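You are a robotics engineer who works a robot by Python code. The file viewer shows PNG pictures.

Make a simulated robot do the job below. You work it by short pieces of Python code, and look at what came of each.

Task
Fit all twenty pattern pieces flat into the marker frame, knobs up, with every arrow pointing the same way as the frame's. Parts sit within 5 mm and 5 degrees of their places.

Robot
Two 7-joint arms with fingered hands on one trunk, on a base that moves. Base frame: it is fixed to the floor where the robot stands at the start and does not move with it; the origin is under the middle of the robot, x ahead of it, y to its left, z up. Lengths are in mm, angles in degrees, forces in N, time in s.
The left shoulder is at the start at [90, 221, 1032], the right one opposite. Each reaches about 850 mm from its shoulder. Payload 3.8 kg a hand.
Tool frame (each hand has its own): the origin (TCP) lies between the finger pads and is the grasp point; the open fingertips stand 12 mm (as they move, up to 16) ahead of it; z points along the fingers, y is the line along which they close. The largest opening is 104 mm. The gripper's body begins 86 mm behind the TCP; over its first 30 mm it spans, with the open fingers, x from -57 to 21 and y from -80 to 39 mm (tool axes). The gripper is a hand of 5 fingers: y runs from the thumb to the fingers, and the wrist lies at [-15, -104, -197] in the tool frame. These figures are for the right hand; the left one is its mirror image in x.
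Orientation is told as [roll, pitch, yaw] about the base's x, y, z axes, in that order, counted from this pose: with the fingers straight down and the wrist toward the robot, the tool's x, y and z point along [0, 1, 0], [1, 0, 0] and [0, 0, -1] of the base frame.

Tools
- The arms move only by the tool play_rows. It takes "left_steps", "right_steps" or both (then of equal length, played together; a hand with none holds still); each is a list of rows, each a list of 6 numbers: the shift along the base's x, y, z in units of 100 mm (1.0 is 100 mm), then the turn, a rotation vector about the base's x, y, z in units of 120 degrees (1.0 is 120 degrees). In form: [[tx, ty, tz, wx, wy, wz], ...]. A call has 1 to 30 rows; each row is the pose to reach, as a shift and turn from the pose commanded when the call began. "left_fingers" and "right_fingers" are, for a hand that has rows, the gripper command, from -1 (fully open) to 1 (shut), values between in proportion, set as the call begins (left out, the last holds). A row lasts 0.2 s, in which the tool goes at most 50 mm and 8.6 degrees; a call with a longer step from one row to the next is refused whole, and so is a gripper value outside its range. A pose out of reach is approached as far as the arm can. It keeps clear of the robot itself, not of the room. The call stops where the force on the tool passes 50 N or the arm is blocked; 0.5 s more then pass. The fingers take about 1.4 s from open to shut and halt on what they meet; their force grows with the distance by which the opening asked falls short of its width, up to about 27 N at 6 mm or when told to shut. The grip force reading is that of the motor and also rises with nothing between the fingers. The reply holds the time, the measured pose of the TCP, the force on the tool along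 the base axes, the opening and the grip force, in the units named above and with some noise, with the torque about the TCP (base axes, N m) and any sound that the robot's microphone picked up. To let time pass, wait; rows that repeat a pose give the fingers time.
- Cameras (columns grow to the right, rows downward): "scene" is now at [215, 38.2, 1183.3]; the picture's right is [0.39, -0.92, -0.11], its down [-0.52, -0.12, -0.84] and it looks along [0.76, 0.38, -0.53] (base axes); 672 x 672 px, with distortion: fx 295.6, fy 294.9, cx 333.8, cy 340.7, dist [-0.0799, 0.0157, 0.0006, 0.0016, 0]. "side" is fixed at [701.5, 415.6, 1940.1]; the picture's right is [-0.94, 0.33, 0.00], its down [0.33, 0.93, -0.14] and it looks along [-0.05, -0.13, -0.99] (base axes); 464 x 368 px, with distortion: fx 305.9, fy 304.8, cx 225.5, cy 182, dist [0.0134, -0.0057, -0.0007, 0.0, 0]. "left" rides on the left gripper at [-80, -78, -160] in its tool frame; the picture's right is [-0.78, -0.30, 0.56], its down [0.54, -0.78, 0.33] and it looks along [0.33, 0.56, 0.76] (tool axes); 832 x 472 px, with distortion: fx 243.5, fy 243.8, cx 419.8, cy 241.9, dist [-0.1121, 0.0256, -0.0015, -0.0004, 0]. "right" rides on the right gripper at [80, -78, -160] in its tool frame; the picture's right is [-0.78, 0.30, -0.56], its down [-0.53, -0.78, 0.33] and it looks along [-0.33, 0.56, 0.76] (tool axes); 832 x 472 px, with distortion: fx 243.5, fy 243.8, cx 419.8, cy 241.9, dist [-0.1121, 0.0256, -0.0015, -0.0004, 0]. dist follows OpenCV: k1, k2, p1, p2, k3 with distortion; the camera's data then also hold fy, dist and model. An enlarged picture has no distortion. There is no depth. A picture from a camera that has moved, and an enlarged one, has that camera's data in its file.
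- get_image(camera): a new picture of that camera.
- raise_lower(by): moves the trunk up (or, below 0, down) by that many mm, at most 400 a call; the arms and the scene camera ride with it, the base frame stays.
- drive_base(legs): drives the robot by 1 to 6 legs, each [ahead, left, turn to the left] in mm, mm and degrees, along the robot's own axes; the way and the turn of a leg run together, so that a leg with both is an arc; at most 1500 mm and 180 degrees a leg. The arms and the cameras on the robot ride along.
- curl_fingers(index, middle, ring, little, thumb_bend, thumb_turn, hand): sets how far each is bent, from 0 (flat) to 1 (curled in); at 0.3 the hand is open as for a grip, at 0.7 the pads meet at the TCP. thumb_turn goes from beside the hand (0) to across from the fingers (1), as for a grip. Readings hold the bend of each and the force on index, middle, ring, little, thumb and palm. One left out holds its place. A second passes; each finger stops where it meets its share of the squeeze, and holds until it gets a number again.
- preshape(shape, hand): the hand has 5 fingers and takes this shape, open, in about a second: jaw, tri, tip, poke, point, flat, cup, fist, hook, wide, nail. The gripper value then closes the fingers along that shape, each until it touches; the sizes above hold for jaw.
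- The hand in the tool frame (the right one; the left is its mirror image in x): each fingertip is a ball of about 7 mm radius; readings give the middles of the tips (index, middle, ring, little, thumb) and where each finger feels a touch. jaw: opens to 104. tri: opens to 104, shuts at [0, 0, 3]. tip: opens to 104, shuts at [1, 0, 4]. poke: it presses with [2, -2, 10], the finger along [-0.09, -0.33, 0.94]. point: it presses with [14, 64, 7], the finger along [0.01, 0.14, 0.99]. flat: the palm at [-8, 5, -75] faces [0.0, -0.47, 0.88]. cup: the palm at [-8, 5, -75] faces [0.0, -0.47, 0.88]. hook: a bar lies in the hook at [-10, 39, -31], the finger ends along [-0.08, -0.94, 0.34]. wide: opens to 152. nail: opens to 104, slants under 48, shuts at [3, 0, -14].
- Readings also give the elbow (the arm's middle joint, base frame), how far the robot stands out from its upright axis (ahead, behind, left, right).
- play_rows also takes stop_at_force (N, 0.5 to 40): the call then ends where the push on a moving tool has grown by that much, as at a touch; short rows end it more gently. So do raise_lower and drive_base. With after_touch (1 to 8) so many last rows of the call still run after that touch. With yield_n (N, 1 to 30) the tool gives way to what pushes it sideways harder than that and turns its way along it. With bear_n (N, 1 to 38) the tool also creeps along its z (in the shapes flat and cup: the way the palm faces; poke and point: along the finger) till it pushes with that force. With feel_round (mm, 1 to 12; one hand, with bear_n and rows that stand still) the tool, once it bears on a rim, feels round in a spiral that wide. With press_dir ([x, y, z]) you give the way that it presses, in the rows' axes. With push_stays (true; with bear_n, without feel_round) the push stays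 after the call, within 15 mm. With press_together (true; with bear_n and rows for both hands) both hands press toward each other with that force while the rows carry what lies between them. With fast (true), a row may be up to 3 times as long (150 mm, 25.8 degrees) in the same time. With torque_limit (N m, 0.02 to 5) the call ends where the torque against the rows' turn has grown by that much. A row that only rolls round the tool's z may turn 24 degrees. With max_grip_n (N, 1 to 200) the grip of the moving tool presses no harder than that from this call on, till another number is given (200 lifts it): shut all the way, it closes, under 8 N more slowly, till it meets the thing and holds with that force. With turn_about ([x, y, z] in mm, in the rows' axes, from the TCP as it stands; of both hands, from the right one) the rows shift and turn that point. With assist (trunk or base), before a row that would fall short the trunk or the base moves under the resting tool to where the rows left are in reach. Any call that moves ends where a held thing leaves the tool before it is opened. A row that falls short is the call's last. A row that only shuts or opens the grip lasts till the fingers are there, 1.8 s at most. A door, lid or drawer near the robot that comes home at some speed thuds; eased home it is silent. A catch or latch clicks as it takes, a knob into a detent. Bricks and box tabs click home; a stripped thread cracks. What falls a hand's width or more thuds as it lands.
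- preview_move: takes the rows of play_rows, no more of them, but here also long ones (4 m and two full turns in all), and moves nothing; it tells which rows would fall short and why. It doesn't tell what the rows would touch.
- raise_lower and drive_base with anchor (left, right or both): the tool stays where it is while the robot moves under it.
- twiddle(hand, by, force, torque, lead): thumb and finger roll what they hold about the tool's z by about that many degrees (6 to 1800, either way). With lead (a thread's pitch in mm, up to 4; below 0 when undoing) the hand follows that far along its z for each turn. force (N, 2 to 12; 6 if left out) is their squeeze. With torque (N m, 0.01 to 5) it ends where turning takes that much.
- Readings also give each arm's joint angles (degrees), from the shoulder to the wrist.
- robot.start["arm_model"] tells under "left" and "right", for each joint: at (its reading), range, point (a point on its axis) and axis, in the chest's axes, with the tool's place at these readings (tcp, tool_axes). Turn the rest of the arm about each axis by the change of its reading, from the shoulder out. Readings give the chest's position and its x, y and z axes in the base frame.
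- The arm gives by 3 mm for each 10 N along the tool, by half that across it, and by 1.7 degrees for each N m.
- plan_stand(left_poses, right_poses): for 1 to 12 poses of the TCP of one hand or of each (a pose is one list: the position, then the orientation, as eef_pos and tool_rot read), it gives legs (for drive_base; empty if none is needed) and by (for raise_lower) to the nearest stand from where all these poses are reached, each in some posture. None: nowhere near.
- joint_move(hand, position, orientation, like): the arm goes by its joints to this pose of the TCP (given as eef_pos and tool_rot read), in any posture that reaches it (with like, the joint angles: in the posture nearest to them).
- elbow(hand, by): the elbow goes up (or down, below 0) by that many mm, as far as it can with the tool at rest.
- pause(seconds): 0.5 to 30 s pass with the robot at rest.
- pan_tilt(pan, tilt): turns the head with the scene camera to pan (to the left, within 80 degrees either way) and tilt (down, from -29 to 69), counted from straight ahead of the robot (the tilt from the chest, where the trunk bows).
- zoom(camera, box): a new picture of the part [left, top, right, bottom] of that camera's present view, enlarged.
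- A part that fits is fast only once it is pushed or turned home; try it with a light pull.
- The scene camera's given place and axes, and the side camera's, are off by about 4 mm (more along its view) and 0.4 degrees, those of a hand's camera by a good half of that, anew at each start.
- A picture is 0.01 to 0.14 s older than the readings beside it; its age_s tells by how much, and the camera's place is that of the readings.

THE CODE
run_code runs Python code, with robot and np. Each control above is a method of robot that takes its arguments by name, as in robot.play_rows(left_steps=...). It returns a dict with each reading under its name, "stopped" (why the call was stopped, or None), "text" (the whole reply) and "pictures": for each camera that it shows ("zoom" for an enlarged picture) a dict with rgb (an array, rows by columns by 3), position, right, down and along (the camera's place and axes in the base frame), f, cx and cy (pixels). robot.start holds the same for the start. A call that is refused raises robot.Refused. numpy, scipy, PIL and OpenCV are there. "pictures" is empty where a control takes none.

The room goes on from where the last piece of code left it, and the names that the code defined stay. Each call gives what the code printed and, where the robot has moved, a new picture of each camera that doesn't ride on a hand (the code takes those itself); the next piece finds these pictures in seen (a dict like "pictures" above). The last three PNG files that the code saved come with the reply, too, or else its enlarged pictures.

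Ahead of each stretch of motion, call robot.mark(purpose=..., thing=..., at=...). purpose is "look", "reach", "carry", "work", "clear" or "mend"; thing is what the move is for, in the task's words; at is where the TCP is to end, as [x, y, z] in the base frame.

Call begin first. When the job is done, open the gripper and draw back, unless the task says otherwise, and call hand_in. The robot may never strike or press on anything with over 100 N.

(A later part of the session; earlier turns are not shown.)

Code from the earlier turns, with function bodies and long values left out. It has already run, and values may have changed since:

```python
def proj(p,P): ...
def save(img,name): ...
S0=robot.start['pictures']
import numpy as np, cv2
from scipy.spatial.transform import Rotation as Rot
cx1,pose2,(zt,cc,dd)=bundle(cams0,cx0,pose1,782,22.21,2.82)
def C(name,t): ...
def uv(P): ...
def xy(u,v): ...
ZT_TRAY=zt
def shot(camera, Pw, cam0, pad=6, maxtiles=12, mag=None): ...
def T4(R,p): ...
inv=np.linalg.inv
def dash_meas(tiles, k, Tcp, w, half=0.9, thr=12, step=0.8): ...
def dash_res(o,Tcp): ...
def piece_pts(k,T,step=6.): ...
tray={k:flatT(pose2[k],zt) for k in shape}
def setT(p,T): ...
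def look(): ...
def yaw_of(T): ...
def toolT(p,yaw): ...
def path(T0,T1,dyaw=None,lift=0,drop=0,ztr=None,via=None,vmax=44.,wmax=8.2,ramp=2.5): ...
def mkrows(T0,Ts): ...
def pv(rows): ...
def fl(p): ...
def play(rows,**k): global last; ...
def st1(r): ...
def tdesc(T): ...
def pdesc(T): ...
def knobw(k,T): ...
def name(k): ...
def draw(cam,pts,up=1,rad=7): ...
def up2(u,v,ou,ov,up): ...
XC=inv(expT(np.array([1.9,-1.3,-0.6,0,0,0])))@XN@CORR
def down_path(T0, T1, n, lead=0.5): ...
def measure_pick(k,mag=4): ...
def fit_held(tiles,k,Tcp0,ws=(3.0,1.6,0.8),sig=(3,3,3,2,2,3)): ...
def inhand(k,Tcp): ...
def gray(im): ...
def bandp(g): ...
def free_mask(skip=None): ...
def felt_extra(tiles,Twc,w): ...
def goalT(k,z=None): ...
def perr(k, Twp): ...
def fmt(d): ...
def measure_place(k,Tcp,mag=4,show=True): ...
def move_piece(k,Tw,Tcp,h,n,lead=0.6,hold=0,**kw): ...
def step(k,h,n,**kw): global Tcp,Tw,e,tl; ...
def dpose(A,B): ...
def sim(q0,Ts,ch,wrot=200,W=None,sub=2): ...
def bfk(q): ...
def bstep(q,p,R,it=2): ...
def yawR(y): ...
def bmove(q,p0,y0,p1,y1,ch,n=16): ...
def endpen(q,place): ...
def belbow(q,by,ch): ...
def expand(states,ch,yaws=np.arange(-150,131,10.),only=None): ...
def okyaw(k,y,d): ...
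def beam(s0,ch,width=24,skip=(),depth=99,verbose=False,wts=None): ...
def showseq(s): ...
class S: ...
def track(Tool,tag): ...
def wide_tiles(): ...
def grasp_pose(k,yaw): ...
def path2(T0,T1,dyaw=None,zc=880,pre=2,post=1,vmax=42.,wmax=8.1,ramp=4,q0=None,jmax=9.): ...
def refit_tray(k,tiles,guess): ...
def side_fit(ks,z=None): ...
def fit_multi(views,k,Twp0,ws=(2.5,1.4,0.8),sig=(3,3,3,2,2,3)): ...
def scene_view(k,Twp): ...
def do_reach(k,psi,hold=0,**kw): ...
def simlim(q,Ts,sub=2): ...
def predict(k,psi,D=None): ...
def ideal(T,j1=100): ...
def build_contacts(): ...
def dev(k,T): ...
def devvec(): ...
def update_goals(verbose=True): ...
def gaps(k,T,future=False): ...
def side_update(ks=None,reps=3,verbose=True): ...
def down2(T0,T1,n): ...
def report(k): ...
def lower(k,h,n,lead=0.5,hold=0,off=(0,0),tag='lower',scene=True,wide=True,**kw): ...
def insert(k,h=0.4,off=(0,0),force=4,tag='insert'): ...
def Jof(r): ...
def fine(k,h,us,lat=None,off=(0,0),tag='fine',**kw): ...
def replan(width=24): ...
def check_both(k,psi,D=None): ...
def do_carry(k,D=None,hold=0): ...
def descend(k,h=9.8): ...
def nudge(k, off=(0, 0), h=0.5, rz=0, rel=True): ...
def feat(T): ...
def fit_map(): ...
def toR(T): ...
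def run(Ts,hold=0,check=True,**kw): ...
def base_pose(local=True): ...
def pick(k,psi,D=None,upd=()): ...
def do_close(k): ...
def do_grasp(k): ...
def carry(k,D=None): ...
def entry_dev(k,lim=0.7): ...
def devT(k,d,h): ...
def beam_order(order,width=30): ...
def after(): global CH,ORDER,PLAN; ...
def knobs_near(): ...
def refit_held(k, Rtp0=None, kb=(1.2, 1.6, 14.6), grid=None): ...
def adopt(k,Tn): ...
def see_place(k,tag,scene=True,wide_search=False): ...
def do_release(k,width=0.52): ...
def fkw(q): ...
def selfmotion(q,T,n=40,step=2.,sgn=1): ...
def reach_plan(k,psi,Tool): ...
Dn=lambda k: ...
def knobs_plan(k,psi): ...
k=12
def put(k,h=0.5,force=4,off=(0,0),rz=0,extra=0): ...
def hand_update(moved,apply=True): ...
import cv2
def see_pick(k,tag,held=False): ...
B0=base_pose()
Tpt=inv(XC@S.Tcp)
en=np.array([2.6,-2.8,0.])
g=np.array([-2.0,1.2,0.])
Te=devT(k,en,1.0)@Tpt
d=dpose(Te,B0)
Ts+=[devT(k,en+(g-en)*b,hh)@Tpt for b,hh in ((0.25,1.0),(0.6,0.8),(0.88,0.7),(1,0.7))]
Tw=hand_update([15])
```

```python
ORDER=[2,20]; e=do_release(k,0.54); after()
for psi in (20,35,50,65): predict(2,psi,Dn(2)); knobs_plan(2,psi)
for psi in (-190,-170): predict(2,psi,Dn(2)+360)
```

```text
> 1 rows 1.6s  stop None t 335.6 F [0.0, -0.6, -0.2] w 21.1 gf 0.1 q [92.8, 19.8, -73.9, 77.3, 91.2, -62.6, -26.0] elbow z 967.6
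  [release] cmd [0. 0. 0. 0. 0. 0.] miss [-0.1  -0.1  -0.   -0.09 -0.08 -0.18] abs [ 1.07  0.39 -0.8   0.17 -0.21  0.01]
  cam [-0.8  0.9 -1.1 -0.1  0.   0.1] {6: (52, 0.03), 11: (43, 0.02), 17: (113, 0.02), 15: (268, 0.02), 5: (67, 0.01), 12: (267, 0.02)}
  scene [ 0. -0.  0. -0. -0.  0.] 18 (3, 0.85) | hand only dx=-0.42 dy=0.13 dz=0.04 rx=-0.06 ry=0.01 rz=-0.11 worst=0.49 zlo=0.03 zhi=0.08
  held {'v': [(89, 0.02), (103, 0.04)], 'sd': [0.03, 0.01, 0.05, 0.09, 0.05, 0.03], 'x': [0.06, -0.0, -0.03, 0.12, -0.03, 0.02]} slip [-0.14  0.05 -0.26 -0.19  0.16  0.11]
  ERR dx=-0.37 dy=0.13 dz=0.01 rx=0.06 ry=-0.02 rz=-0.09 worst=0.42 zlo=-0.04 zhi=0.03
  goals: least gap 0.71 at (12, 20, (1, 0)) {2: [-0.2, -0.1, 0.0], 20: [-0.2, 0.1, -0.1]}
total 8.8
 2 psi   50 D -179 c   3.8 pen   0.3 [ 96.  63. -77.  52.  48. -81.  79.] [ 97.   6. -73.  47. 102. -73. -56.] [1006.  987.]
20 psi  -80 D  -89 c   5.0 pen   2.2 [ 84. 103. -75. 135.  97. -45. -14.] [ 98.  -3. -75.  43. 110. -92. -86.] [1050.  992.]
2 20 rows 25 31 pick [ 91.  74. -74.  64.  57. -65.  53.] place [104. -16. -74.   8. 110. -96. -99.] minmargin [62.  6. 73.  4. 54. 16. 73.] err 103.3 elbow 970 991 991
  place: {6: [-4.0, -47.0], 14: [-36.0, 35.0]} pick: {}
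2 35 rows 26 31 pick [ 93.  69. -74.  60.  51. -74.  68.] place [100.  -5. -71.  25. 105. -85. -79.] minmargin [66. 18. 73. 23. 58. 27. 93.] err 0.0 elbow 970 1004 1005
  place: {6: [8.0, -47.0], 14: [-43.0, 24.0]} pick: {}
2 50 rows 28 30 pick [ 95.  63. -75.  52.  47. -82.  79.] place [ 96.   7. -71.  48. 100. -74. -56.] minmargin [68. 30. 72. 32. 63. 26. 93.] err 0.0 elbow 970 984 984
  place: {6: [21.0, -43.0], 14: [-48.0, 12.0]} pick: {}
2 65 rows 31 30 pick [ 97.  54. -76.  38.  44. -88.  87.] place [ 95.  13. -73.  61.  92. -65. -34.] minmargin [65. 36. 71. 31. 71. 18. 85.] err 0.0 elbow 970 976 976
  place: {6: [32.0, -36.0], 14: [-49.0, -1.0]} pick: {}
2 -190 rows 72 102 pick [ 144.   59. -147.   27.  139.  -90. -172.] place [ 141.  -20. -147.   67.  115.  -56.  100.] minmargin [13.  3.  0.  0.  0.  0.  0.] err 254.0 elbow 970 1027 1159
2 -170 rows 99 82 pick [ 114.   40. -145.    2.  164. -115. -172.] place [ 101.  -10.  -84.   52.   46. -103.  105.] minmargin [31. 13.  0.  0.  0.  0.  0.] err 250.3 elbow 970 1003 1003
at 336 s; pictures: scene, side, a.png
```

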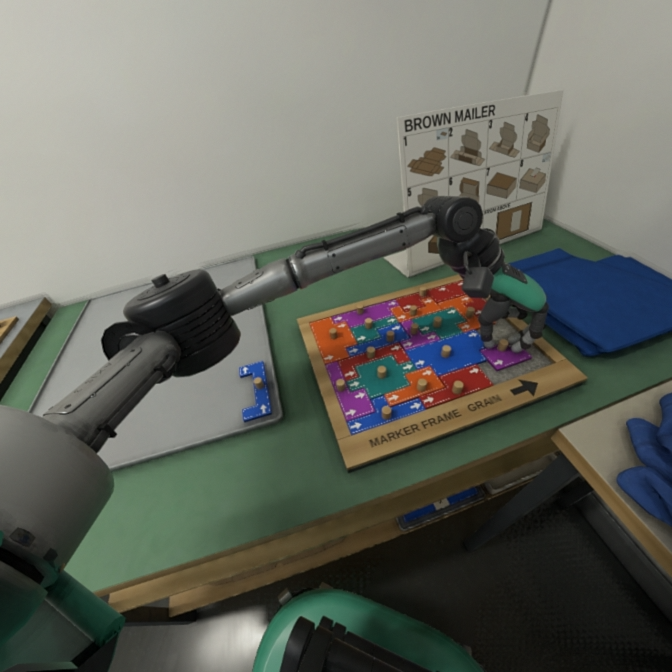

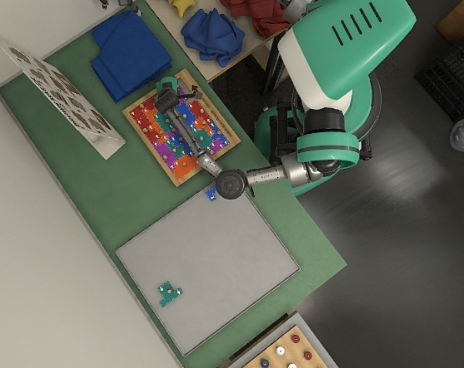

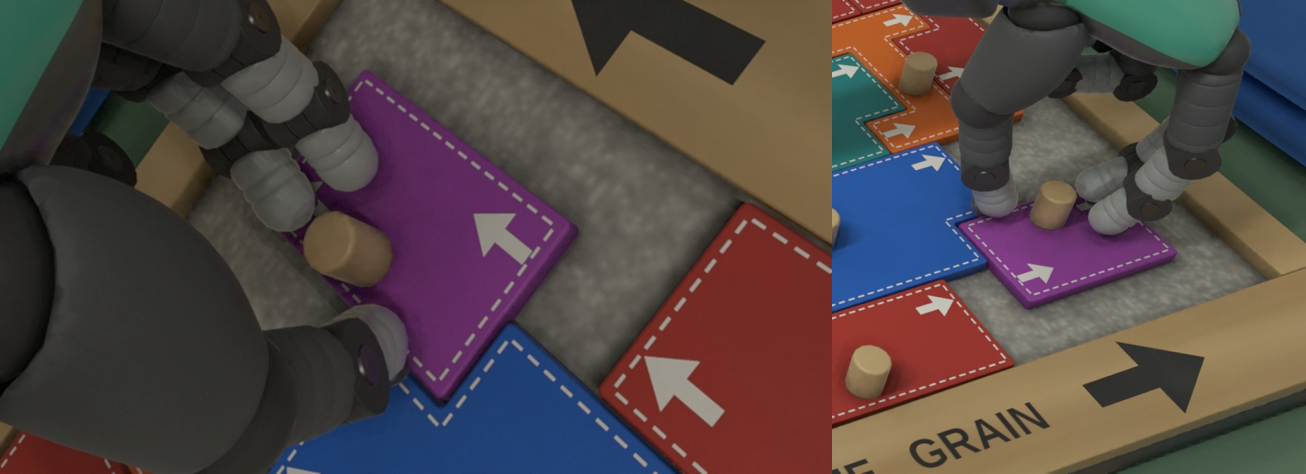

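```python
GZ=14.6; k=2; pick(2,50,Dn(2),upd=[14,15,12,5,1,16,6,19,17,13]); e=carry(k,Dn(2)); knobs_near()
```

```text
> 28 rows 6.0s  stop None t 341.6 F [0.4, 0.1, 0.2] w 22.7 gf 0.1 q [97.1, 64.0, -73.1, 54.1, 45.6, -85.3, 76.8] elbow z 1011.4
  vs reading [ 3.   0.5 -1.1  0.   0.1  0.1]
  [reach] cmd [256.98 688.43  20.95   1.57   2.35 165.1 ] miss [ 0.92 -0.25  0.3   0.24 -0.01 -0.12] abs [ 2.02 -0.4  -0.21  0.11  0.04  0.07]
  knob in tool [ 1.48  1.49 42.31] [ 0.9 -0.3  0.3  0.2 -0.  -0.1] (169, 0.01)
  side 14 [-0.57 -0.05  0.  ] change [-0.02 -0.05 -0.02] n 399 mad 0.05
  side 15 [-0.93  0.56 -0.48] change [-0.03 -0.01  0.  ] n 1225 mad 0.05
  side 12 [-0.09  0.89 -0.87] change [-0.02 -0.    0.  ] n 640 mad 0.04
  side 5 [-0.62  1.16  0.41] change [-0.02 -0.01  0.  ] n 624 mad 0.05
  side 1 [-0.41  0.3   0.28] change [-0.09 -0.    0.01] n 1077 mad 0.06
  side 16 [-0.68 -0.19  0.37] change [-0.02  0.05  0.  ] n 1061 mad 0.06
  side 6 [-0.25 -0.28  0.08] change [-0.14  0.03 -0.01] n 485 mad 0.03
  side 19 [-0.97  0.45  0.21] change [-0.12  0.04 -0.01] n 451 mad 0.03
  side 17 [ 0.27 -0.22 -0.36] change [-0.09  0.02  0.01] n 644 mad 0.04
  side 13 [-0.02 -0.22 -0.29] change [-0.21 -0.05  0.25] n 784 mad 0.06
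  goals: least gap 0.71 at (12, 20, (1, 0)) {2: [-0.3, -0.1, 0.0], 20: [-0.2, 0.1, -0.1]}
> 3 rows 1.1s  stop None t 342.7 F [-0.1, -0.1, -0.6] w 22.7 gf 0.0 q [93.6, 64.1, -72.9, 54.2, 46.5, -82.6, 78.7] elbow z 1002.0
  vs reading [ 2.5  0.6 -0.6  0.1 -0.   0.1]
  [down] cmd [ -0.37   0.1  -27.52  -0.27   0.04  -0.  ] miss [-0.27 -0.36  0.19 -0.2  -0.03 -0.08] abs [ 1.2  -0.62 -0.2  -0.06 -0.02  0.06]
  knob in tool [ 0.53  2.28 14.78] [-0.3 -0.4  0.2 -0.2 -0.  -0.1] (139, 0.01)
> 1 rows 1.6s  stop None t 344.3 F [-0.2, -0.1, 0.4] w 1.3 gf 5.0 q [93.7, 64.1, -72.9, 54.1, 46.5, -82.6, 78.6] elbow z 1002.0
   [3.6, 3.3, 0.0, 0.0, 5.7, 0.0]
  held {'n': 123, 'mad': 0.007, 'sd': [0.07, 0.02, 0.14, 0.07, 0.07, 0.04], 'x': [-0.05, 0.14, -0.1, 0.02, -0.04, 1.95]} knob base in tool [ 0.61  2.16 14.89] tilt [-0.14 -0.19]
> 30 rows 6.4s  stop None t 350.7 F [0.1, 0.1, -0.5] w 2.7 gf 5.2 q [98.9, 5.3, -68.8, 45.9, 100.3, -78.3, -56.5] elbow z 1000.6
  [carry] cmd [-208.6  -696.47   38.04    0.06   -0.36  178.76] miss [-0.14 -0.05 -0.84  0.17  0.02  0.3 ] abs [ 1.04 -0.28 -1.36  0.04  0.02  0.45]
  cam [ 0.2 -0.1 -0.7 -0.1  0.1  0.1] {8: (106, 0.05), 19: (216, 0.05), 4: (89, 0.04), 6: (286, 0.04), 9: (18, 0.07), 16: (32, 0.02), 1: (17, 0.05), 11: (138, 0.02), 17: (227, 0.03), 15: (397, 0.03), 5: (70, 0.03), 12: (192, 0.03), 14: (318, 0.04)}
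  scene [ 0.1 -0.1 -0.1  0.  -0.   0. ] 18 None | hand only dx=-0.12 dy=0.91 dz=30.36 rx=1.75 ry=3.03 rz=-0.77 worst=1.38 zlo=26.92 zhi=32.45
  held {'v': [(129, 0.04), (163, 0.11)], 'sd': [0.02, 0.01, 0.03, 0.04, 0.04, 0.03], 'x': [0.08, -0.03, 0.07, 0.11, -0.12, -0.01]} slip [-0.    1.01  0.27  1.85  2.72 -1.13]
  ERR dx=-0.04 dy=0.88 dz=30.42 rx=1.86 ry=2.91 rz=-0.79 worst=1.36 zlo=26.95 zhi=32.47
  gaps {0: 0.9, 6: -0.33, 14: 0.72, 15: 1.48, 19: 1.0} future {20: 1.58} | knob base in tool [ 1.37  1.49 14.62] tilt [0.23 3.08] [2.7, 3.6, 0.0, 0.0, 5.1, 0.1] 2.7
> 4 rows 1.1s  stop None t 351.8 F [0.3, -0.3, -0.3] w 3.1 gf 4.9 q [94.9, 7.9, -67.4, 49.6, 100.3, -74.5, -57.0] elbow z 978.3
  [lower] cmd [ -0.68   0.5  -21.21  -3.36   0.99   1.02] miss [-0.29 -0.94  0.09 -0.12  0.13  0.2 ] abs [ 0.81 -1.17 -0.8  -0.03  0.16  0.46]
  cam [-0.5 -0.2  0.2 -0.   0.1  0. ] {8: (70, 0.05), 19: (144, 0.05), 4: (48, 0.05), 6: (301, 0.04), 11: (93, 0.01), 17: (192, 0.03), 15: (386, 0.03), 5: (54, 0.04), 12: (167, 0.04), 14: (311, 0.03)}
  scene [ 0.   0.1 -0.  -0.   0.  -0. ] 18 None | hand only dx=0.82 dy=-0.49 dz=9.97 rx=0.02 ry=-1.23 rz=1.24 worst=2.01 zlo=9.25 zhi=10.69
  held {'v': [(128, 0.03), (162, 0.06)], 'sd': [0.02, 0.01, 0.03, 0.04, 0.03, 0.03], 'x': [0.1, -0.03, -0.07, 0.02, 0.13, -0.08]} slip [ 0.09  0.06  0.01  0.21 -1.02  0.96]
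  ERR dx=0.93 dy=-0.52 dz=9.9 rx=0.04 ry=-1.09 rz=1.16 worst=2.04 zlo=9.25 zhi=10.56
  gaps {0: -0.8, 6: 1.34, 14: -0.05, 15: 2.3, 19: 1.65} future {20: 0.8} | knob base in tool [ 1.47  1.51 14.61] tilt [-0.6   2.45] [3.0, 3.9, 0.1, 0.0, 5.5, 0.0] 3.1
  knob 6 in tool [ 20.8 -45.2  21.9]
  knob 14 in tool [-47.   11.1  24.9]
at 352 s; pictures: scene, side, a.png
```

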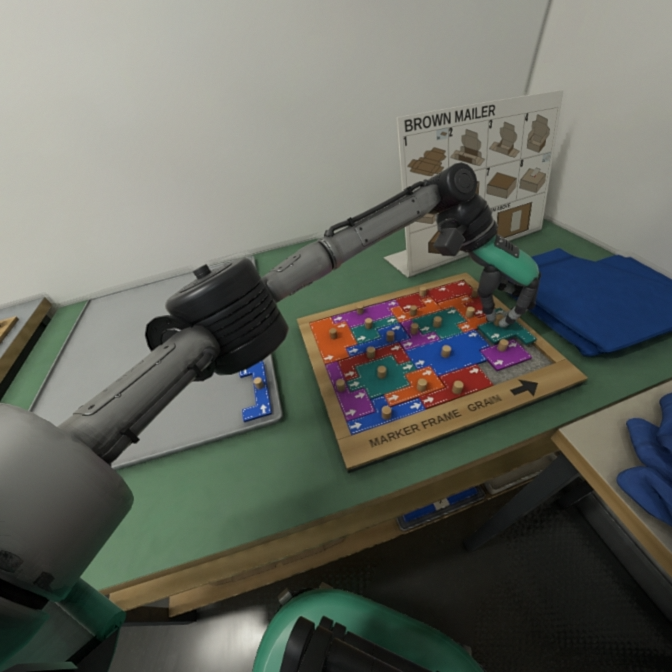

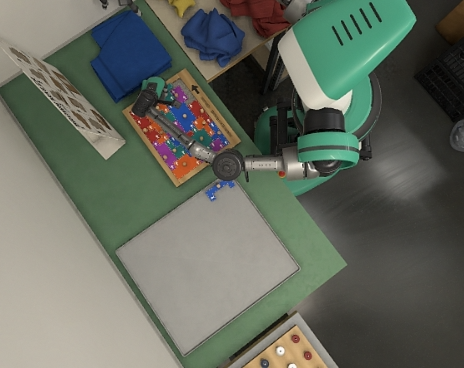

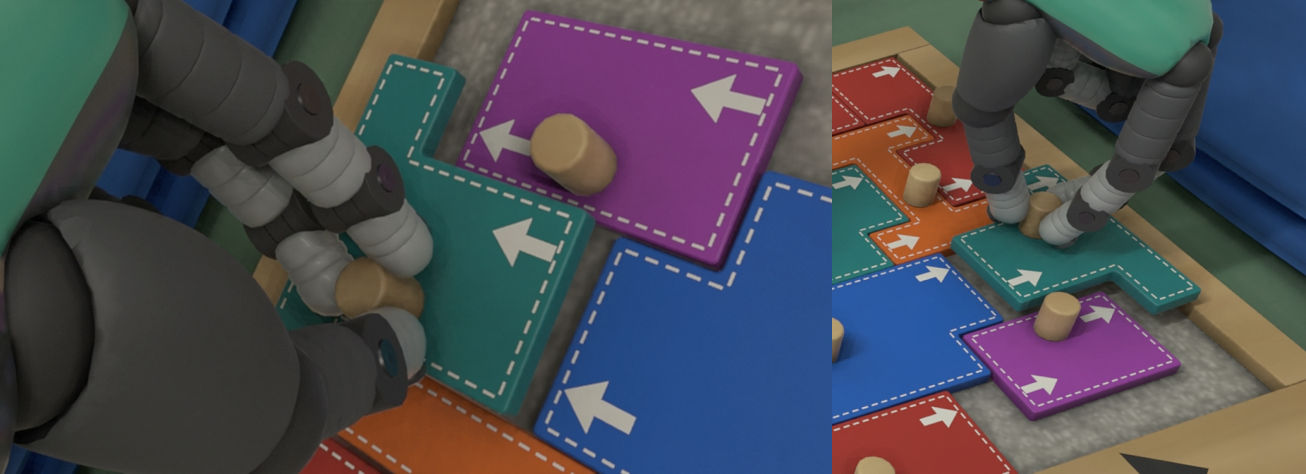

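```python
e=fine(k,8.6,[0.4,0.85,1.0],lat=[0.5,0.95,1],tag='fine')
```

```text
> 3 rows 0.8s  stop None t 352.6 F [0.0, 0.2, -0.4] w 3.1 gf 5.2 q [95.6, 6.4, -67.6, 46.8, 100.5, -76.3, -58.8] elbow z 983.3
  [fine] cmd [ 0.19  0.23 -1.22  0.96  0.45 -1.04] miss [ 0.14  0.1   0.38  0.1  -0.33 -0.21] abs [ 1.13 -0.53 -0.44  0.15 -0.26  0.13]
  cam [ 0.1  0.7  0.3 -0.   0.   0.1] {8: (77, 0.05), 19: (148, 0.05), 4: (53, 0.06), 6: (297, 0.03), 16: (13, 0.04), 11: (107, 0.02), 17: (199, 0.03), 15: (407, 0.03), 5: (55, 0.03), 12: (172, 0.03), 14: (316, 0.03)}
  scene [-0.1 -0.   0.   0.  -0.  -0. ] 18 None | hand only dx=-0.14 dy=0.24 dz=9.12 rx=0.41 ry=-0.78 rz=0.29 worst=0.41 zlo=8.44 zhi=9.8
  held {'v': [(126, 0.01), (159, 0.03)], 'sd': [0.02, 0.01, 0.03, 0.03, 0.03, 0.03], 'x': [0.09, -0.02, -0.11, 0.03, -0.02, -0.0]} slip [ 0.01 -0.02  0.03  0.09 -0.8   0.51]
  ERR dx=-0.05 dy=0.22 dz=9.01 rx=0.43 ry=-0.8 rz=0.29 worst=0.39 zlo=8.3 zhi=9.72
  gaps {0: 1.01, 6: 0.77, 14: 1.2, 15: 1.49, 19: 1.42} future {20: 1.37} | knob base in tool [ 1.46  1.53 14.59] tilt [-1.19  1.91] [2.9, 4.0, 0.0, 0.0, 5.4, 0.0] 3.1
at 353 s; pictures: scene, side, a.png
```

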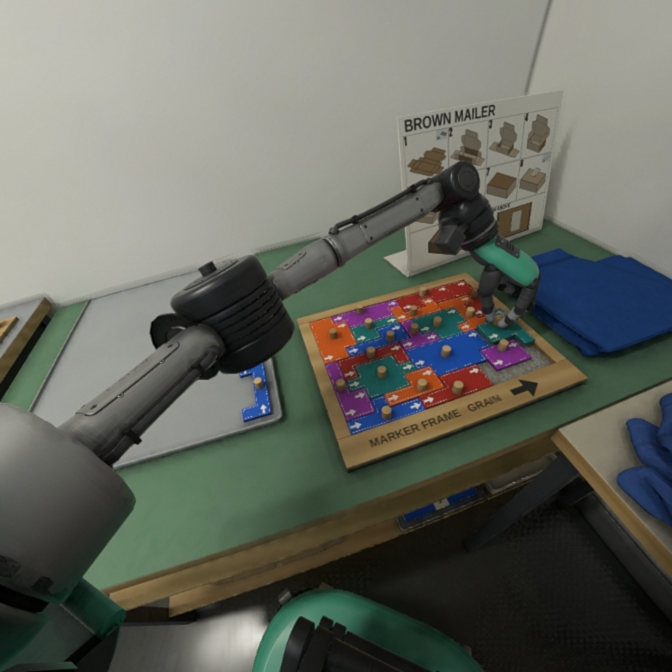

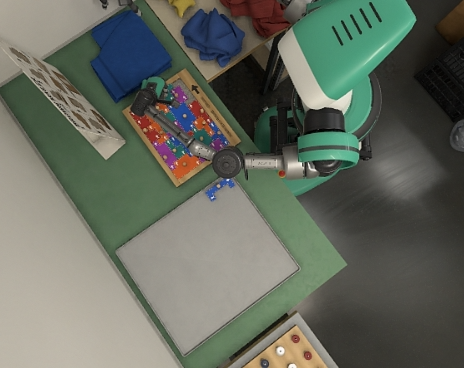

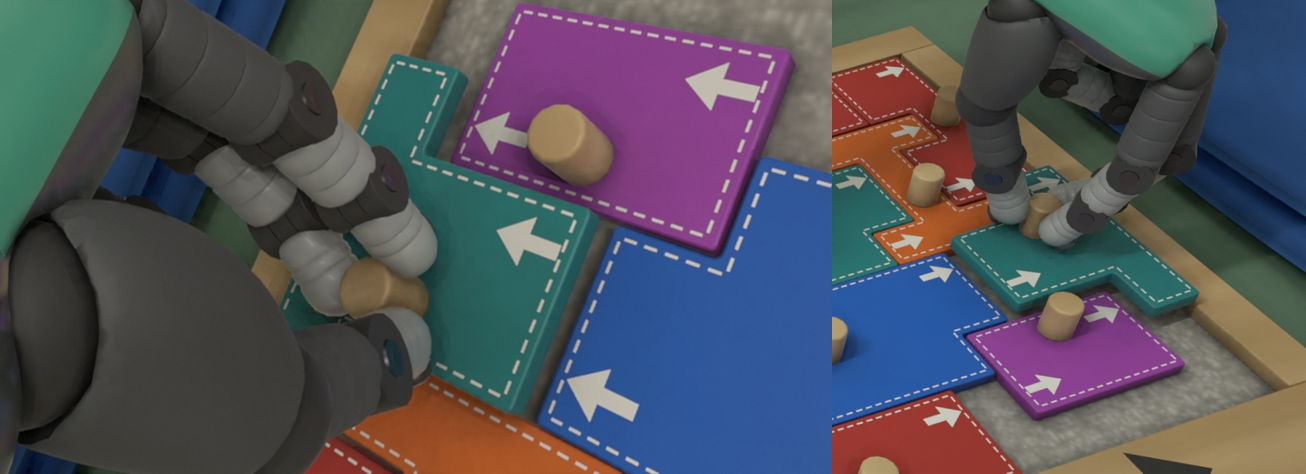

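```python
e=put(k,h=0.3,off=(0,0.2))
```

```text
entry [-0.28 -0.18 -0.03] min gap 1.06 goal [-0.26  0.11  0.03]
> 6 rows 1.6s  stop None t 354.2 F [0.0, 0.7, 0.8] w 3.2 gf 4.6 q [95.2, 5.3, -67.6, 44.6, 100.5, -76.9, -60.3] elbow z 982.0
  [insert] cmd [ 0.25 -0.17 -8.44  0.71  0.42 -0.43] miss [-0.38  0.4   0.11 -0.09 -0.13 -0.21] abs [ 0.67 -0.18 -0.57 -0.   -0.16  0.05]
  cam [-1.2 -0.6 -1.4 -0.1  0.   0.1] {8: (58, 0.03), 19: (87, 0.08), 4: (48, 0.05), 6: (288, 0.04), 11: (104, 0.01), 17: (194, 0.03), 15: (412, 0.03), 5: (52, 0.02), 12: (170, 0.03), 14: (295, 0.03)}
  scene [-0.  0.  0. -0.  0. -0.] 18 None | hand only dx=-0.52 dy=-0.03 dz=0.52 rx=0.09 ry=-0.19 rz=-0.24 worst=0.76 zlo=0.36 zhi=0.69
  held {'v': [(126, 0.02), (153, 0.05)], 'sd': [0.02, 0.01, 0.03, 0.03, 0.03, 0.03], 'x': [0.11, -0.03, -0.09, 0.04, -0.05, -0.01]} slip [ 0.04 -0.01  0.02  0.03 -0.13 -0.03]
  ERR dx=-0.42 dy=-0.05 dz=0.43 rx=0.13 ry=-0.25 rz=-0.25 worst=0.66 zlo=0.21 zhi=0.65
  gaps {0: 1.56, 6: 0.74, 14: 0.87, 15: 1.23, 19: 1.84} future {20: 0.94} | knob base in tool [ 1.48  1.57 14.57] tilt [-1.3   1.83] [3.2, 3.5, 0.0, 0.0, 5.1, 0.1] 3.2
at 354 s; pictures: scene, side, a.png
```

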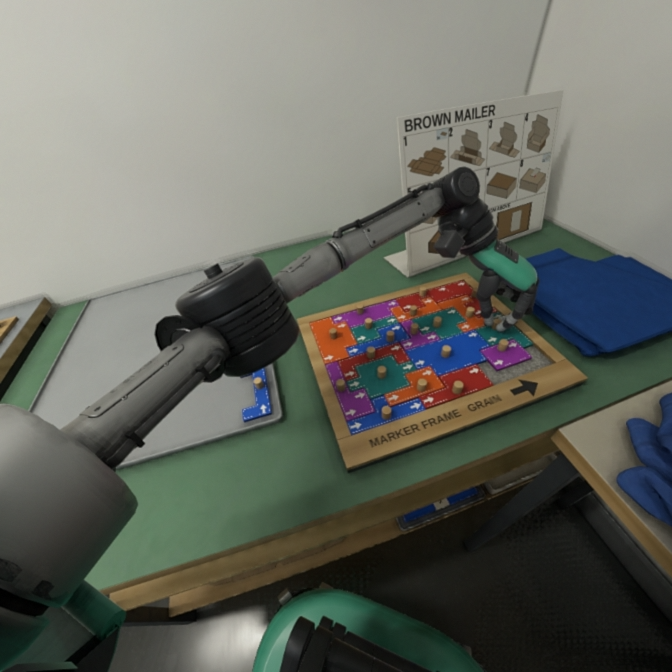

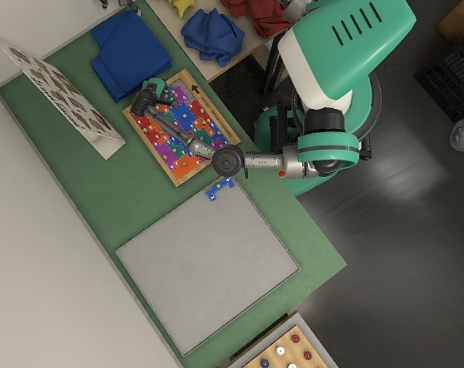

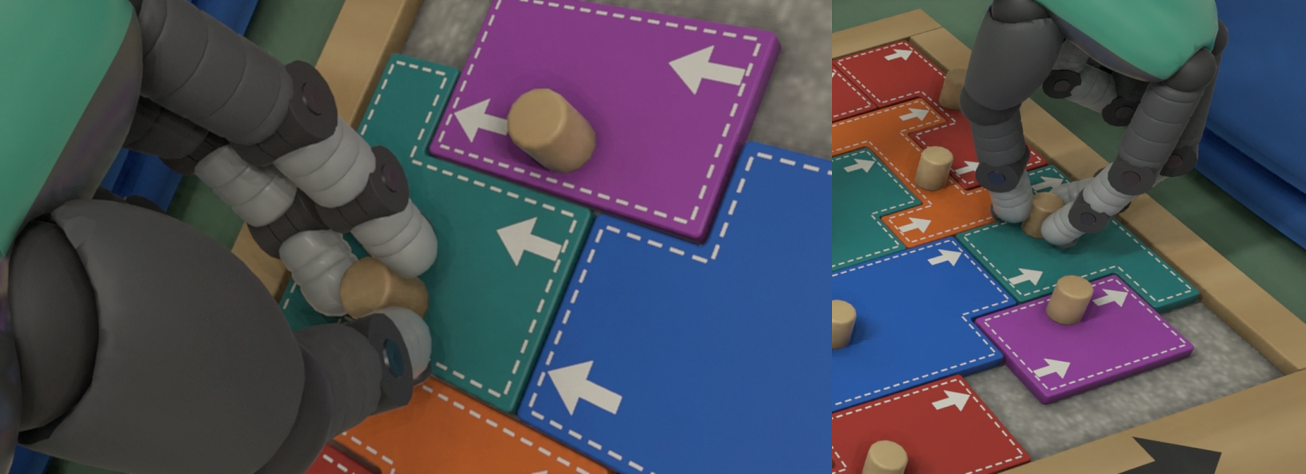

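```python
e=do_release(k,0.54); after()
for psi in (-110,-95,-80,-65,-50,-30): predict(20,psi); knobs_plan(20,psi)
```

```text
> 1 rows 1.8s  stop None t 356.0 F [0.6, 0.3, 1.1] w 22.1 gf 0.1 q [95.3, 5.3, -67.5, 44.6, 100.5, -76.9, -60.3] elbow z 982.0
  [release] cmd [0. 0. 0. 0. 0. 0.] miss [ 0.25  0.13  0.1  -0.   -0.01 -0.  ] abs [ 0.92 -0.05 -0.47 -0.01 -0.18  0.05]
  cam [-0.9 -0.5 -1.5 -0.1  0.   0.1] {8: (59, 0.03), 19: (68, 0.08), 4: (48, 0.05), 6: (266, 0.05), 11: (104, 0.02), 17: (197, 0.03), 15: (408, 0.03), 5: (54, 0.02), 12: (173, 0.03), 14: (302, 0.03)}
  scene [-0. -0.  0.  0. -0.  0.] 18 None | hand only dx=-0.66 dy=0.1 dz=0.04 rx=-0.08 ry=0.02 rz=-0.41 worst=1.06 zlo=-0.01 zhi=0.12
  held {'v': [(134, 0.01), (164, 0.03)], 'sd': [0.02, 0.01, 0.02, 0.03, 0.03, 0.02], 'x': [0.05, -0.01, -0.05, 0.04, -0.02, 0.01]} slip [-0.15 -0.15 -0.54 -0.18  0.25 -0.15]
  ERR dx=-0.61 dy=0.08 dz=-0.01 rx=-0.04 ry=-0.01 rz=-0.4 worst=1.0 zlo=-0.03 zhi=0.03
  goals: least gap 0.71 at (12, 20, (1, 0)) {20: [-0.2, 0.1, -0.1]}
total 5.0
20 psi  -80 D  -89 c   5.0 pen   2.1 [ 77. 104. -69. 135.  99. -44. -15.] [ 96.  -3. -71.  44. 106. -93. -85.] [1059.  985.]
20 -110 rows 18 25 pick [ 72.  96. -62. 123. 119. -58. -55.] place [  98.  -23.  -86.    2.  119. -115. -122.] minmargin [57.  0. 49.  0. 30.  0. 44.] err 50.6 elbow 981 976 1043
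  place: {14: [-14.0, -40.0]} pick: {}
20 -95 rows 19 23 pick [ 75. 101. -66. 129. 112. -49. -38.] place [ 101.  -16.  -72.   20.  105. -104. -107.] minmargin [64.  7. 75. 15. 48.  8. 65.] err 0.0 elbow 983 977 1011
  place: {14: [-3.0, -42.0]} pick: {}
20 -80 rows 20 20 pick [ 77. 104. -69. 135.  99. -43. -15.] place [ 96.  -3. -71.  44. 106. -93. -85.] minmargin [70. 20. 76.  9. 56. 19. 87.] err 0.0 elbow 983 980 986
  place: {14: [8.0, -42.0]} pick: {}
20 -65 rows 20 19 pick [ 79. 106. -71. 140.  81. -43.  12.] place [ 93.   5. -70.  58. 103. -84. -67.] minmargin [ 71.  28.  76.   3.  59.  29. 105.] err 0.0 elbow 983 971 971
  place: {14: [19.0, -38.0]} pick: {}
20 -50 rows 20 19 pick [ 81. 105. -73. 144.  66. -49.  37.] place [ 91.  11. -70.  70.  97. -75. -49.] minmargin [ 71.  28.  74.   0.  63.  35. 112.] err 4.0 elbow 983 961 961
  place: {14: [29.0, -32.0]} pick: {}
20 -30 rows 22 18 pick [ 82.  97. -71. 144.  57. -66.  63.] place [ 90.  17. -71.  82.  85. -67. -23.] minmargin [ 71.  28.  76.   0.  63.  35. 109.] err 17.3 elbow 983 953 953
  place: {14: [39.0, -20.0]} pick: {}
at 356 s; pictures: scene, side, a.png
```

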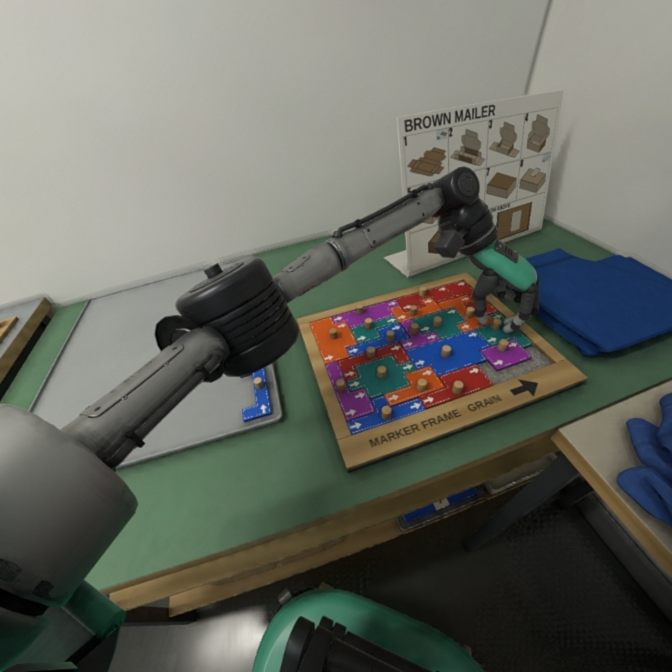

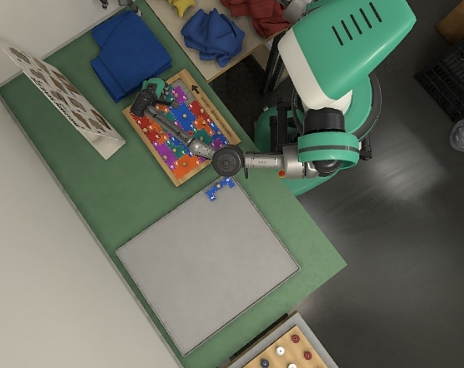

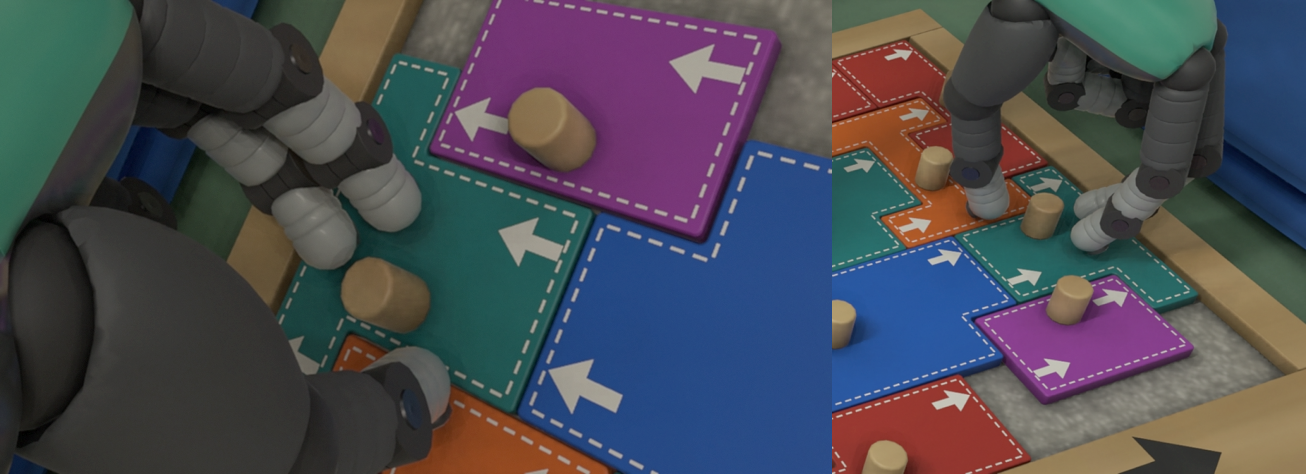

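```python
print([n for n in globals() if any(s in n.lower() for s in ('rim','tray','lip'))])
cam=C('side',S0['side']); P=piece_pts(20,tray[20]); kw=knobw(20,tray[20]); print(kw,uv(kw[:2]))
t=C('side',shot('side',P,cam,pad=14,maxtiles=1)[0]); im=np.ascontiguousarray(t['rgb'].copy())
ts=robot.zoom(camera='scene',box=[200,340,312,452])['pictures']['zoom']; ts2=setT(ts,S.Tsc); im2=np.ascontiguousarray(ts['rgb'].copy())
u0=uv(kw[:2])
for du in (10,20,30,40):
    for dv in (-60,-30,0):
        p=np.r_[xy(u0+[du,dv]),zt]
        q=proj(t,p)[0]; cv2.circle(im,(int(q[0]),int(q[1])),1,(255,255,0),-1)
        q=proj(ts2,p)[0]; cv2.circle(im2,(int(q[0]),int(q[1])),2,(255,255,0),-1)
save(cv2.resize(im,None,fx=2,fy=2),'b.png'); save(im2,'c.png')
```

```text
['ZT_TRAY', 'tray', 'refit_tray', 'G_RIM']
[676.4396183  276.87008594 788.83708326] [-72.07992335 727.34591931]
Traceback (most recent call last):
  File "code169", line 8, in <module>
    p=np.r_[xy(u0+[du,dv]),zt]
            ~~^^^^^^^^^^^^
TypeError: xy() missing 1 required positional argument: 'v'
at 356 s; pictures: 1343_zoom.png, 1344_zoom.png
```

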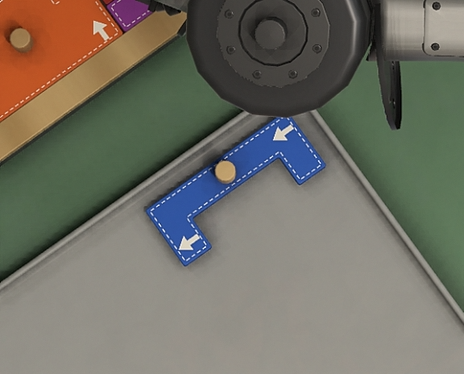

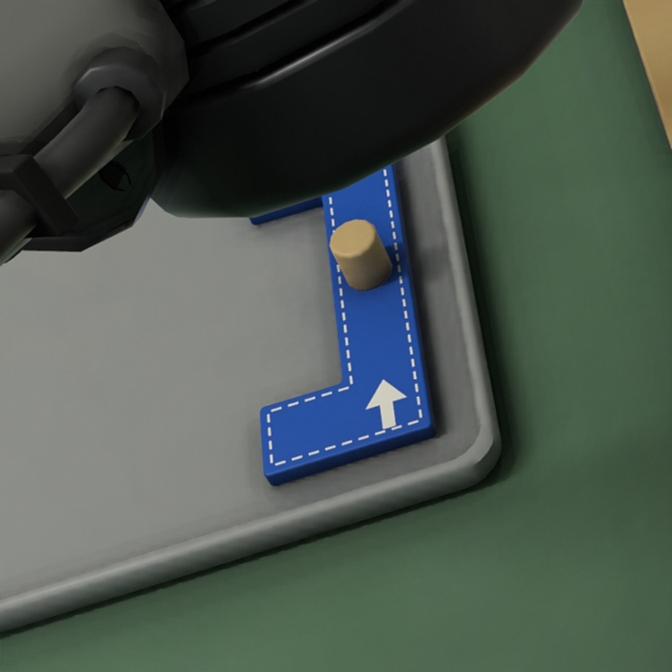

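```python
def prof(cam_,u,vs,z):
    P=np.array([np.r_[xy(u,v),z] for v in vs]); q=proj(cam_,P); g=cam_['rgb'].astype(np.float32)
    return cv2.remap(g,q[:,0:1].astype(np.float32),q[:,1:2].astype(np.float32),cv2.INTER_LINEAR)[:,0]
u0=uv(kw[:2]); vs=np.arange(u0[1]-95,u0[1]-55,1.0)
for z in (784,788,792):
    a=np.mean([prof(t,u0[0]+du,vs,z) for du in (-70,-60,-50)],0); b=np.mean([prof(ts2,u0[0]+du,vs,z) for du in (-70,-60,-50)],0)
    print(z,'side ',a[:,0].round().astype(int).tolist()); print(z,'scene',b[:,0].round().astype(int).tolist())
print(vs[0]-u0[1], ZT_TRAY)
us=np.arange(0,45,1.0); P=np.array([np.r_[xy(u0[0]+du,u0[1]+25),789] for du in us]); q=proj(t,P)
print([int(t['rgb'][int(round(y)),int(round(x)),0]) for x,y in q])
```

```text
784 side  [90, 90, 90, 90, 89, 89, 90, 89, 88, 87, 87, 86, 85, 84, 82, 81, 79, 78, 76, 74, 71, 70, 69, 68, 65, 82, 140, 149, 137, 96, 84, 103, 110, 122, 131, 136, 140, 141, 141, 142]
784 scene [55, 55, 55, 83, 81, 81, 81, 79, 78, 78, 77, 76, 74, 74, 70, 68, 68, 66, 64, 61, 59, 45, 18, 32, 42, 55, 72, 83, 101, 128, 148, 142, 129, 121, 126, 129, 130, 130, 134, 134]
788 side  [91, 90, 90, 90, 90, 90, 90, 90, 89, 88, 87, 87, 86, 84, 83, 83, 80, 79, 76, 74, 73, 71, 70, 68, 67, 63, 121, 147, 145, 118, 79, 96, 106, 116, 129, 133, 138, 141, 141, 141]
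788 scene [55, 83, 81, 81, 80, 78, 79, 78, 77, 75, 73, 71, 70, 69, 67, 66, 62, 60, 56, 23, 16, 39, 49, 62, 79, 90, 116, 141, 147, 136, 121, 125, 127, 130, 130, 135, 135, 136, 136, 136]
792 side  [90, 90, 90, 90, 90, 89, 89, 90, 90, 89, 87, 87, 86, 85, 84, 82, 82, 80, 78, 75, 75, 72, 71, 69, 68, 64, 89, 144, 149, 134, 91, 85, 103, 111, 125, 131, 136, 141, 142, 141]
792 scene [82, 81, 80, 79, 78, 78, 77, 75, 72, 70, 69, 68, 66, 65, 61, 58, 41, 16, 35, 47, 58, 72, 87, 102, 132, 151, 138, 127, 122, 128, 130, 131, 133, 135, 135, 135, 136, 136, 136, 136]
-95.0 788.8370832648453
[49, 48, 50, 48, 47, 49, 49, 50, 43, 94, 55, 35, 46, 70, 90, 96, 102, 106, 107, 118, 111, 104, 100, 105, 152, 131, 108, 17, 24, 35, 39, 46, 53, 63, 66, 70, 70, 72, 74, 76, 75, 77, 79, 80, 77]
at 356 s; pictures: none, as the robot has not moved
```

```python
GZ=14.8; k=20; pick(20,-78,upd=[2,14,15,12,6,19]); e=carry(k); knobs_near()
```

```text
> 20 rows 4.5s  stop None t 360.5 F [1.2, 0.3, -0.3] w 23.4 gf 0.1 q [84.5, 104.7, -69.6, 136.0, 99.6, -48.8, -11.1] elbow z 1057.5
  vs reading [-0.2  1.3 -1.4  0.1 -0.1  0. ]
  [reach] cmd [-85.37 398.92  20.39   2.01  -1.22  53.7 ] miss [-0.89 -0.16  0.15  0.11 -0.23  0.02] abs [ 0.32 -0.4  -0.39  0.17 -0.15  0.17]
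  knob in tool [ 1.27  2.07 42.16] [-0.9 -0.2  0.1  0.1 -0.2  0. ] (170, 0.01)
  side 2 [-0.91 -0.02 -0.34] change [0.05 0.02 0.03] n 580 mad 0.03
  side 14 [-0.54 -0.05  0.01] change [0.03 0.   0.01] n 561 mad 0.04
  side 15 [-0.96  0.58 -0.48] change [-0.03  0.02  0.  ] n 1115 mad 0.04
  side 12 [-0.13  0.88 -0.84] change [-0.04 -0.01  0.03] n 636 mad 0.04
  side 6 [-0.27 -0.22 -0.07] change [-0.02  0.06 -0.15] n 488 mad 0.03
  side 19 [-0.89  0.45  0.2 ] change [ 0.08 -0.   -0.01] n 448 mad 0.04
  goals: least gap 0.76 at (12, 20, (1, 0)) {20: [-0.3, 0.1, -0.1]}
> 3 rows 1.0s  stop None t 361.5 F [-0.3, -0.3, 0.5] w 23.4 gf 0.1 q [81.6, 104.0, -72.3, 135.3, 96.2, -44.5, -11.5] elbow z 1055.5
  vs reading [-1.3  2.1 -1.6 -0.1  0.   0. ]
  [down] cmd [  0.36   0.05 -27.26  -0.07   0.15  -0.  ] miss [ 1.24  0.58  0.97  0.01 -0.09 -0.03] abs [ 2.08  0.29  0.49  0.15 -0.16  0.13]
  knob in tool [-0.78  1.7  15.77] [ 1.2  0.6  1.   0.  -0.1 -0. ] (166, 0.01)
> 2 rows 0.9s  stop None t 362.4 F [0.3, -0.2, -0.3] w 0.9 gf 4.6 q [81.4, 104.2, -72.4, 135.6, 95.9, -44.3, -11.3] elbow z 1056.7
   [1.1, 1.6, 0.0, 0.0, 2.2, 0.0]
  held {'n': 117, 'mad': 0.004, 'sd': [0.06, 0.06, 0.22, 0.19, 0.23, 0.08], 'x': [0.8, 1.29, 0.09, -0.01, 0.21, -0.26]} knob base in tool [ 1.35  0.69 14.9 ] tilt [0.29 0.08]
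> 20 rows 4.4s  stop None t 366.8 F [0.3, 0.1, -0.2] w 2.3 gf 4.6 q [98.9, -0.9, -69.9, 47.6, 107.0, -93.4, -79.6] elbow z 997.5
  [carry] cmd [  -5.   -403.74   38.47   -0.18   -0.32  -89.06] miss [-0.59 -0.73  0.33 -0.01  0.01  0.29] abs [ 0.52 -0.92 -0.13 -0.04 -0.12  0.44]
  cam [-0.9 -0.5 -0.8 -0.1  0.1  0.1] {13: (57, 0.03), 19: (44, 0.02), 6: (121, 0.02), 16: (14, 0.01), 1: (47, 0.03), 11: (76, 0.01), 17: (83, 0.02), 15: (363, 0.03), 5: (135, 0.03), 12: (317, 0.02), 14: (266, 0.03), 2: (243, 0.02)}
  scene [ 0.1  0.1 -1.5 -0.   0.1 -0. ] 19 None | hand only dx=1.62 dy=-0.65 dz=31.83 rx=1.7 ry=-0.96 rz=3.77 worst=4.37 zlo=30.58 zhi=33.74
  held {'v': [(119, 0.01), (148, 0.02)], 'sd': [0.02, 0.01, 0.02, 0.07, 0.02, 0.02], 'x': [0.08, -0.09, -0.22, 0.04, -0.04, 0.0]} slip [ 1.17  0.03  0.28  1.78 -0.94  3.5 ]
  ERR dx=1.71 dy=-0.73 dz=31.61 rx=1.74 ry=-1.0 rz=3.77 worst=4.45 zlo=30.31 zhi=33.59
  gaps {2: -1.84, 12: 0.29, 14: -0.29, 15: 4.21, 0: -3.22} future {} | knob base in tool [ 2.5   0.93 14.63] tilt [-0.98  1.64] [2.7, 3.0, 0.0, 0.0, 4.8, 0.1] 2.3
> 4 rows 1.3s  stop None t 368.1 F [0.0, -0.3, -0.2] w 2.3 gf 5.2 q [101.4, -3.6, -79.0, 39.9, 116.4, -93.7, -87.8] elbow z 1003.4
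  [lower] cmd [  0.57   1.36 -21.55   0.31   1.94  -3.62] miss [ 0.26  0.06  0.89  0.14  0.1  -0.21] abs [ 1.11 -0.47  0.52  0.19  0.01  0.06]
  cam [ 0.5  0.2  0.4 -0.1  0.1  0. ] {13: (63, 0.02), 6: (109, 0.01), 1: (45, 0.02), 11: (76, 0.01), 17: (59, 0.02), 15: (365, 0.02), 5: (137, 0.02), 12: (319, 0.02), 14: (215, 0.03), 2: (239, 0.02)}
  scene [ 0.3 -0.2 -1.9  0.   0.1  0. ] 19 None | hand only dx=-0.1 dy=0.32 dz=10.89 rx=-0.06 ry=0.19 rz=-0.19 worst=0.51 zlo=10.67 zhi=11.09
  held {'v': [(121, 0.03), (141, 0.05)], 'sd': [0.02, 0.01, 0.02, 0.07, 0.03, 0.02], 'x': [0.09, -0.1, -0.2, 0.18, -0.04, -0.0]} slip [ 0.02 -0.02  0.01  0.17 -0.01  0.02]
  ERR dx=-0.0 dy=0.22 dz=10.7 rx=0.12 ry=0.16 rz=-0.19 worst=0.41 zlo=10.52 zhi=10.91
  gaps {2: 1.0, 12: 0.87, 14: 0.68, 15: 0.94, 0: 1.01} future {} | knob base in tool [ 2.51  0.95 14.61] tilt [-1.02  1.81] [2.7, 3.1, 0.0, 0.0, 4.8, 0.1] 2.3
  knob 14 in tool [  9.5 -42.7  23.9]
at 368 s; pictures: scene, side, a.png
```

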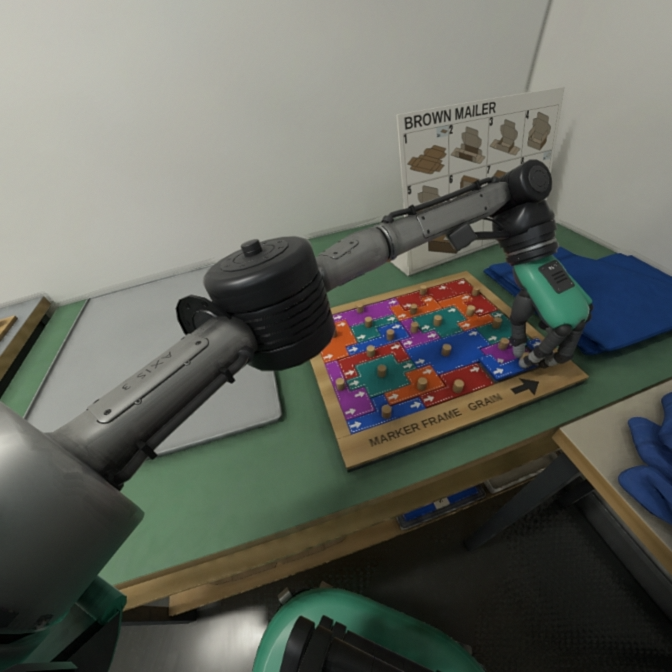

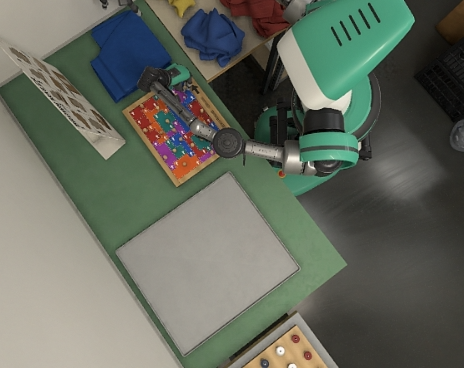

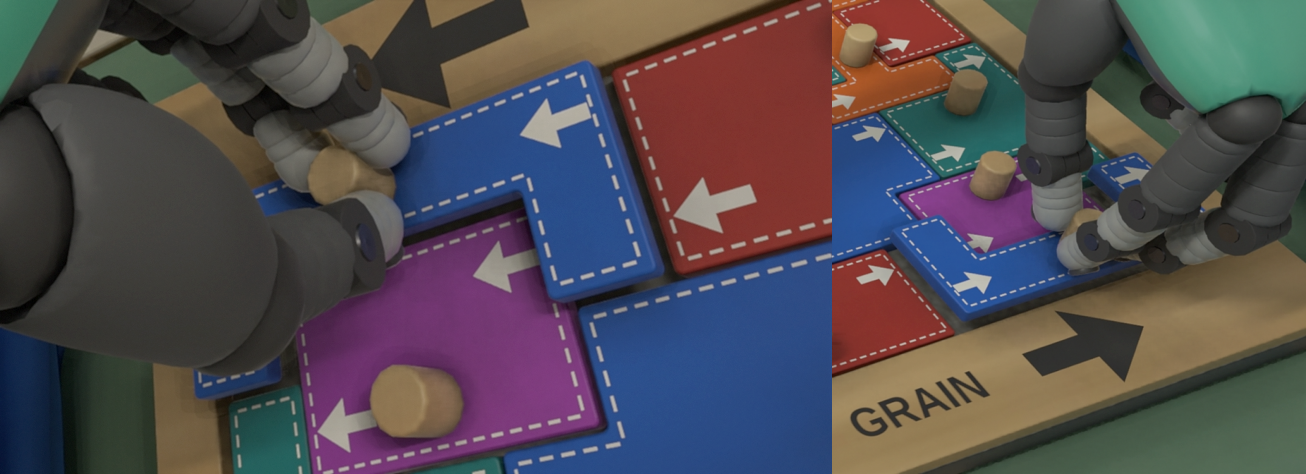

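```python
e=put(k,h=0.3)
```

```text
entry [-0.28  0.04 -0.1 ] min gap 0.73 goal [-0.25  0.07 -0.1 ]
> 6 rows 1.5s  stop None t 369.6 F [0.0, -0.5, 0.7] w 2.2 gf 4.9 q [102.2, -3.3, -83.6, 39.7, 120.4, -91.7, -89.2] elbow z 1008.3
  [insert] cmd [-0.09  0.   -9.91 -0.1   0.13  0.07] miss [ 0.55  0.14 -0.15  0.2  -0.04 -0.19] abs [ 1.54 -0.36 -0.12  0.31 -0.09 -0.01]
  cam [ 0.1 -1.2  0.7 -0.1  0.2  0.1] {13: (59, 0.03), 6: (72, 0.03), 1: (28, 0.01), 11: (53, 0.01), 17: (55, 0.03), 15: (358, 0.03), 5: (128, 0.02), 12: (308, 0.02), 14: (223, 0.05), 2: (229, 0.01)}
  scene [-0.3  0.1  0.1  0.  -0.   0. ] 19 None | hand only dx=-0.07 dy=0.66 dz=0.33 rx=0.11 ry=0.17 rz=-0.12 worst=0.77 zlo=0.14 zhi=0.56
  held {'v': [(121, 0.03), (141, 0.05)], 'sd': [0.02, 0.01, 0.02, 0.07, 0.03, 0.02], 'x': [0.06, -0.06, -0.12, 0.08, 0.07, -0.02]} slip [0.01 0.01 0.07 0.1  0.05 0.05]
  ERR dx=-0.02 dy=0.59 dz=0.21 rx=0.19 ry=0.24 rz=-0.14 worst=0.73 zlo=-0.06 zhi=0.55
  gaps {2: 0.58, 12: 0.83, 14: 0.34, 15: 0.6, 0: 1.14} future {} | knob base in tool [ 2.52  0.94 14.55] tilt [-0.98  1.91] [2.6, 3.7, 0.0, 0.1, 4.8, 0.1] 2.2
at 370 s; pictures: scene, side, a.png
```

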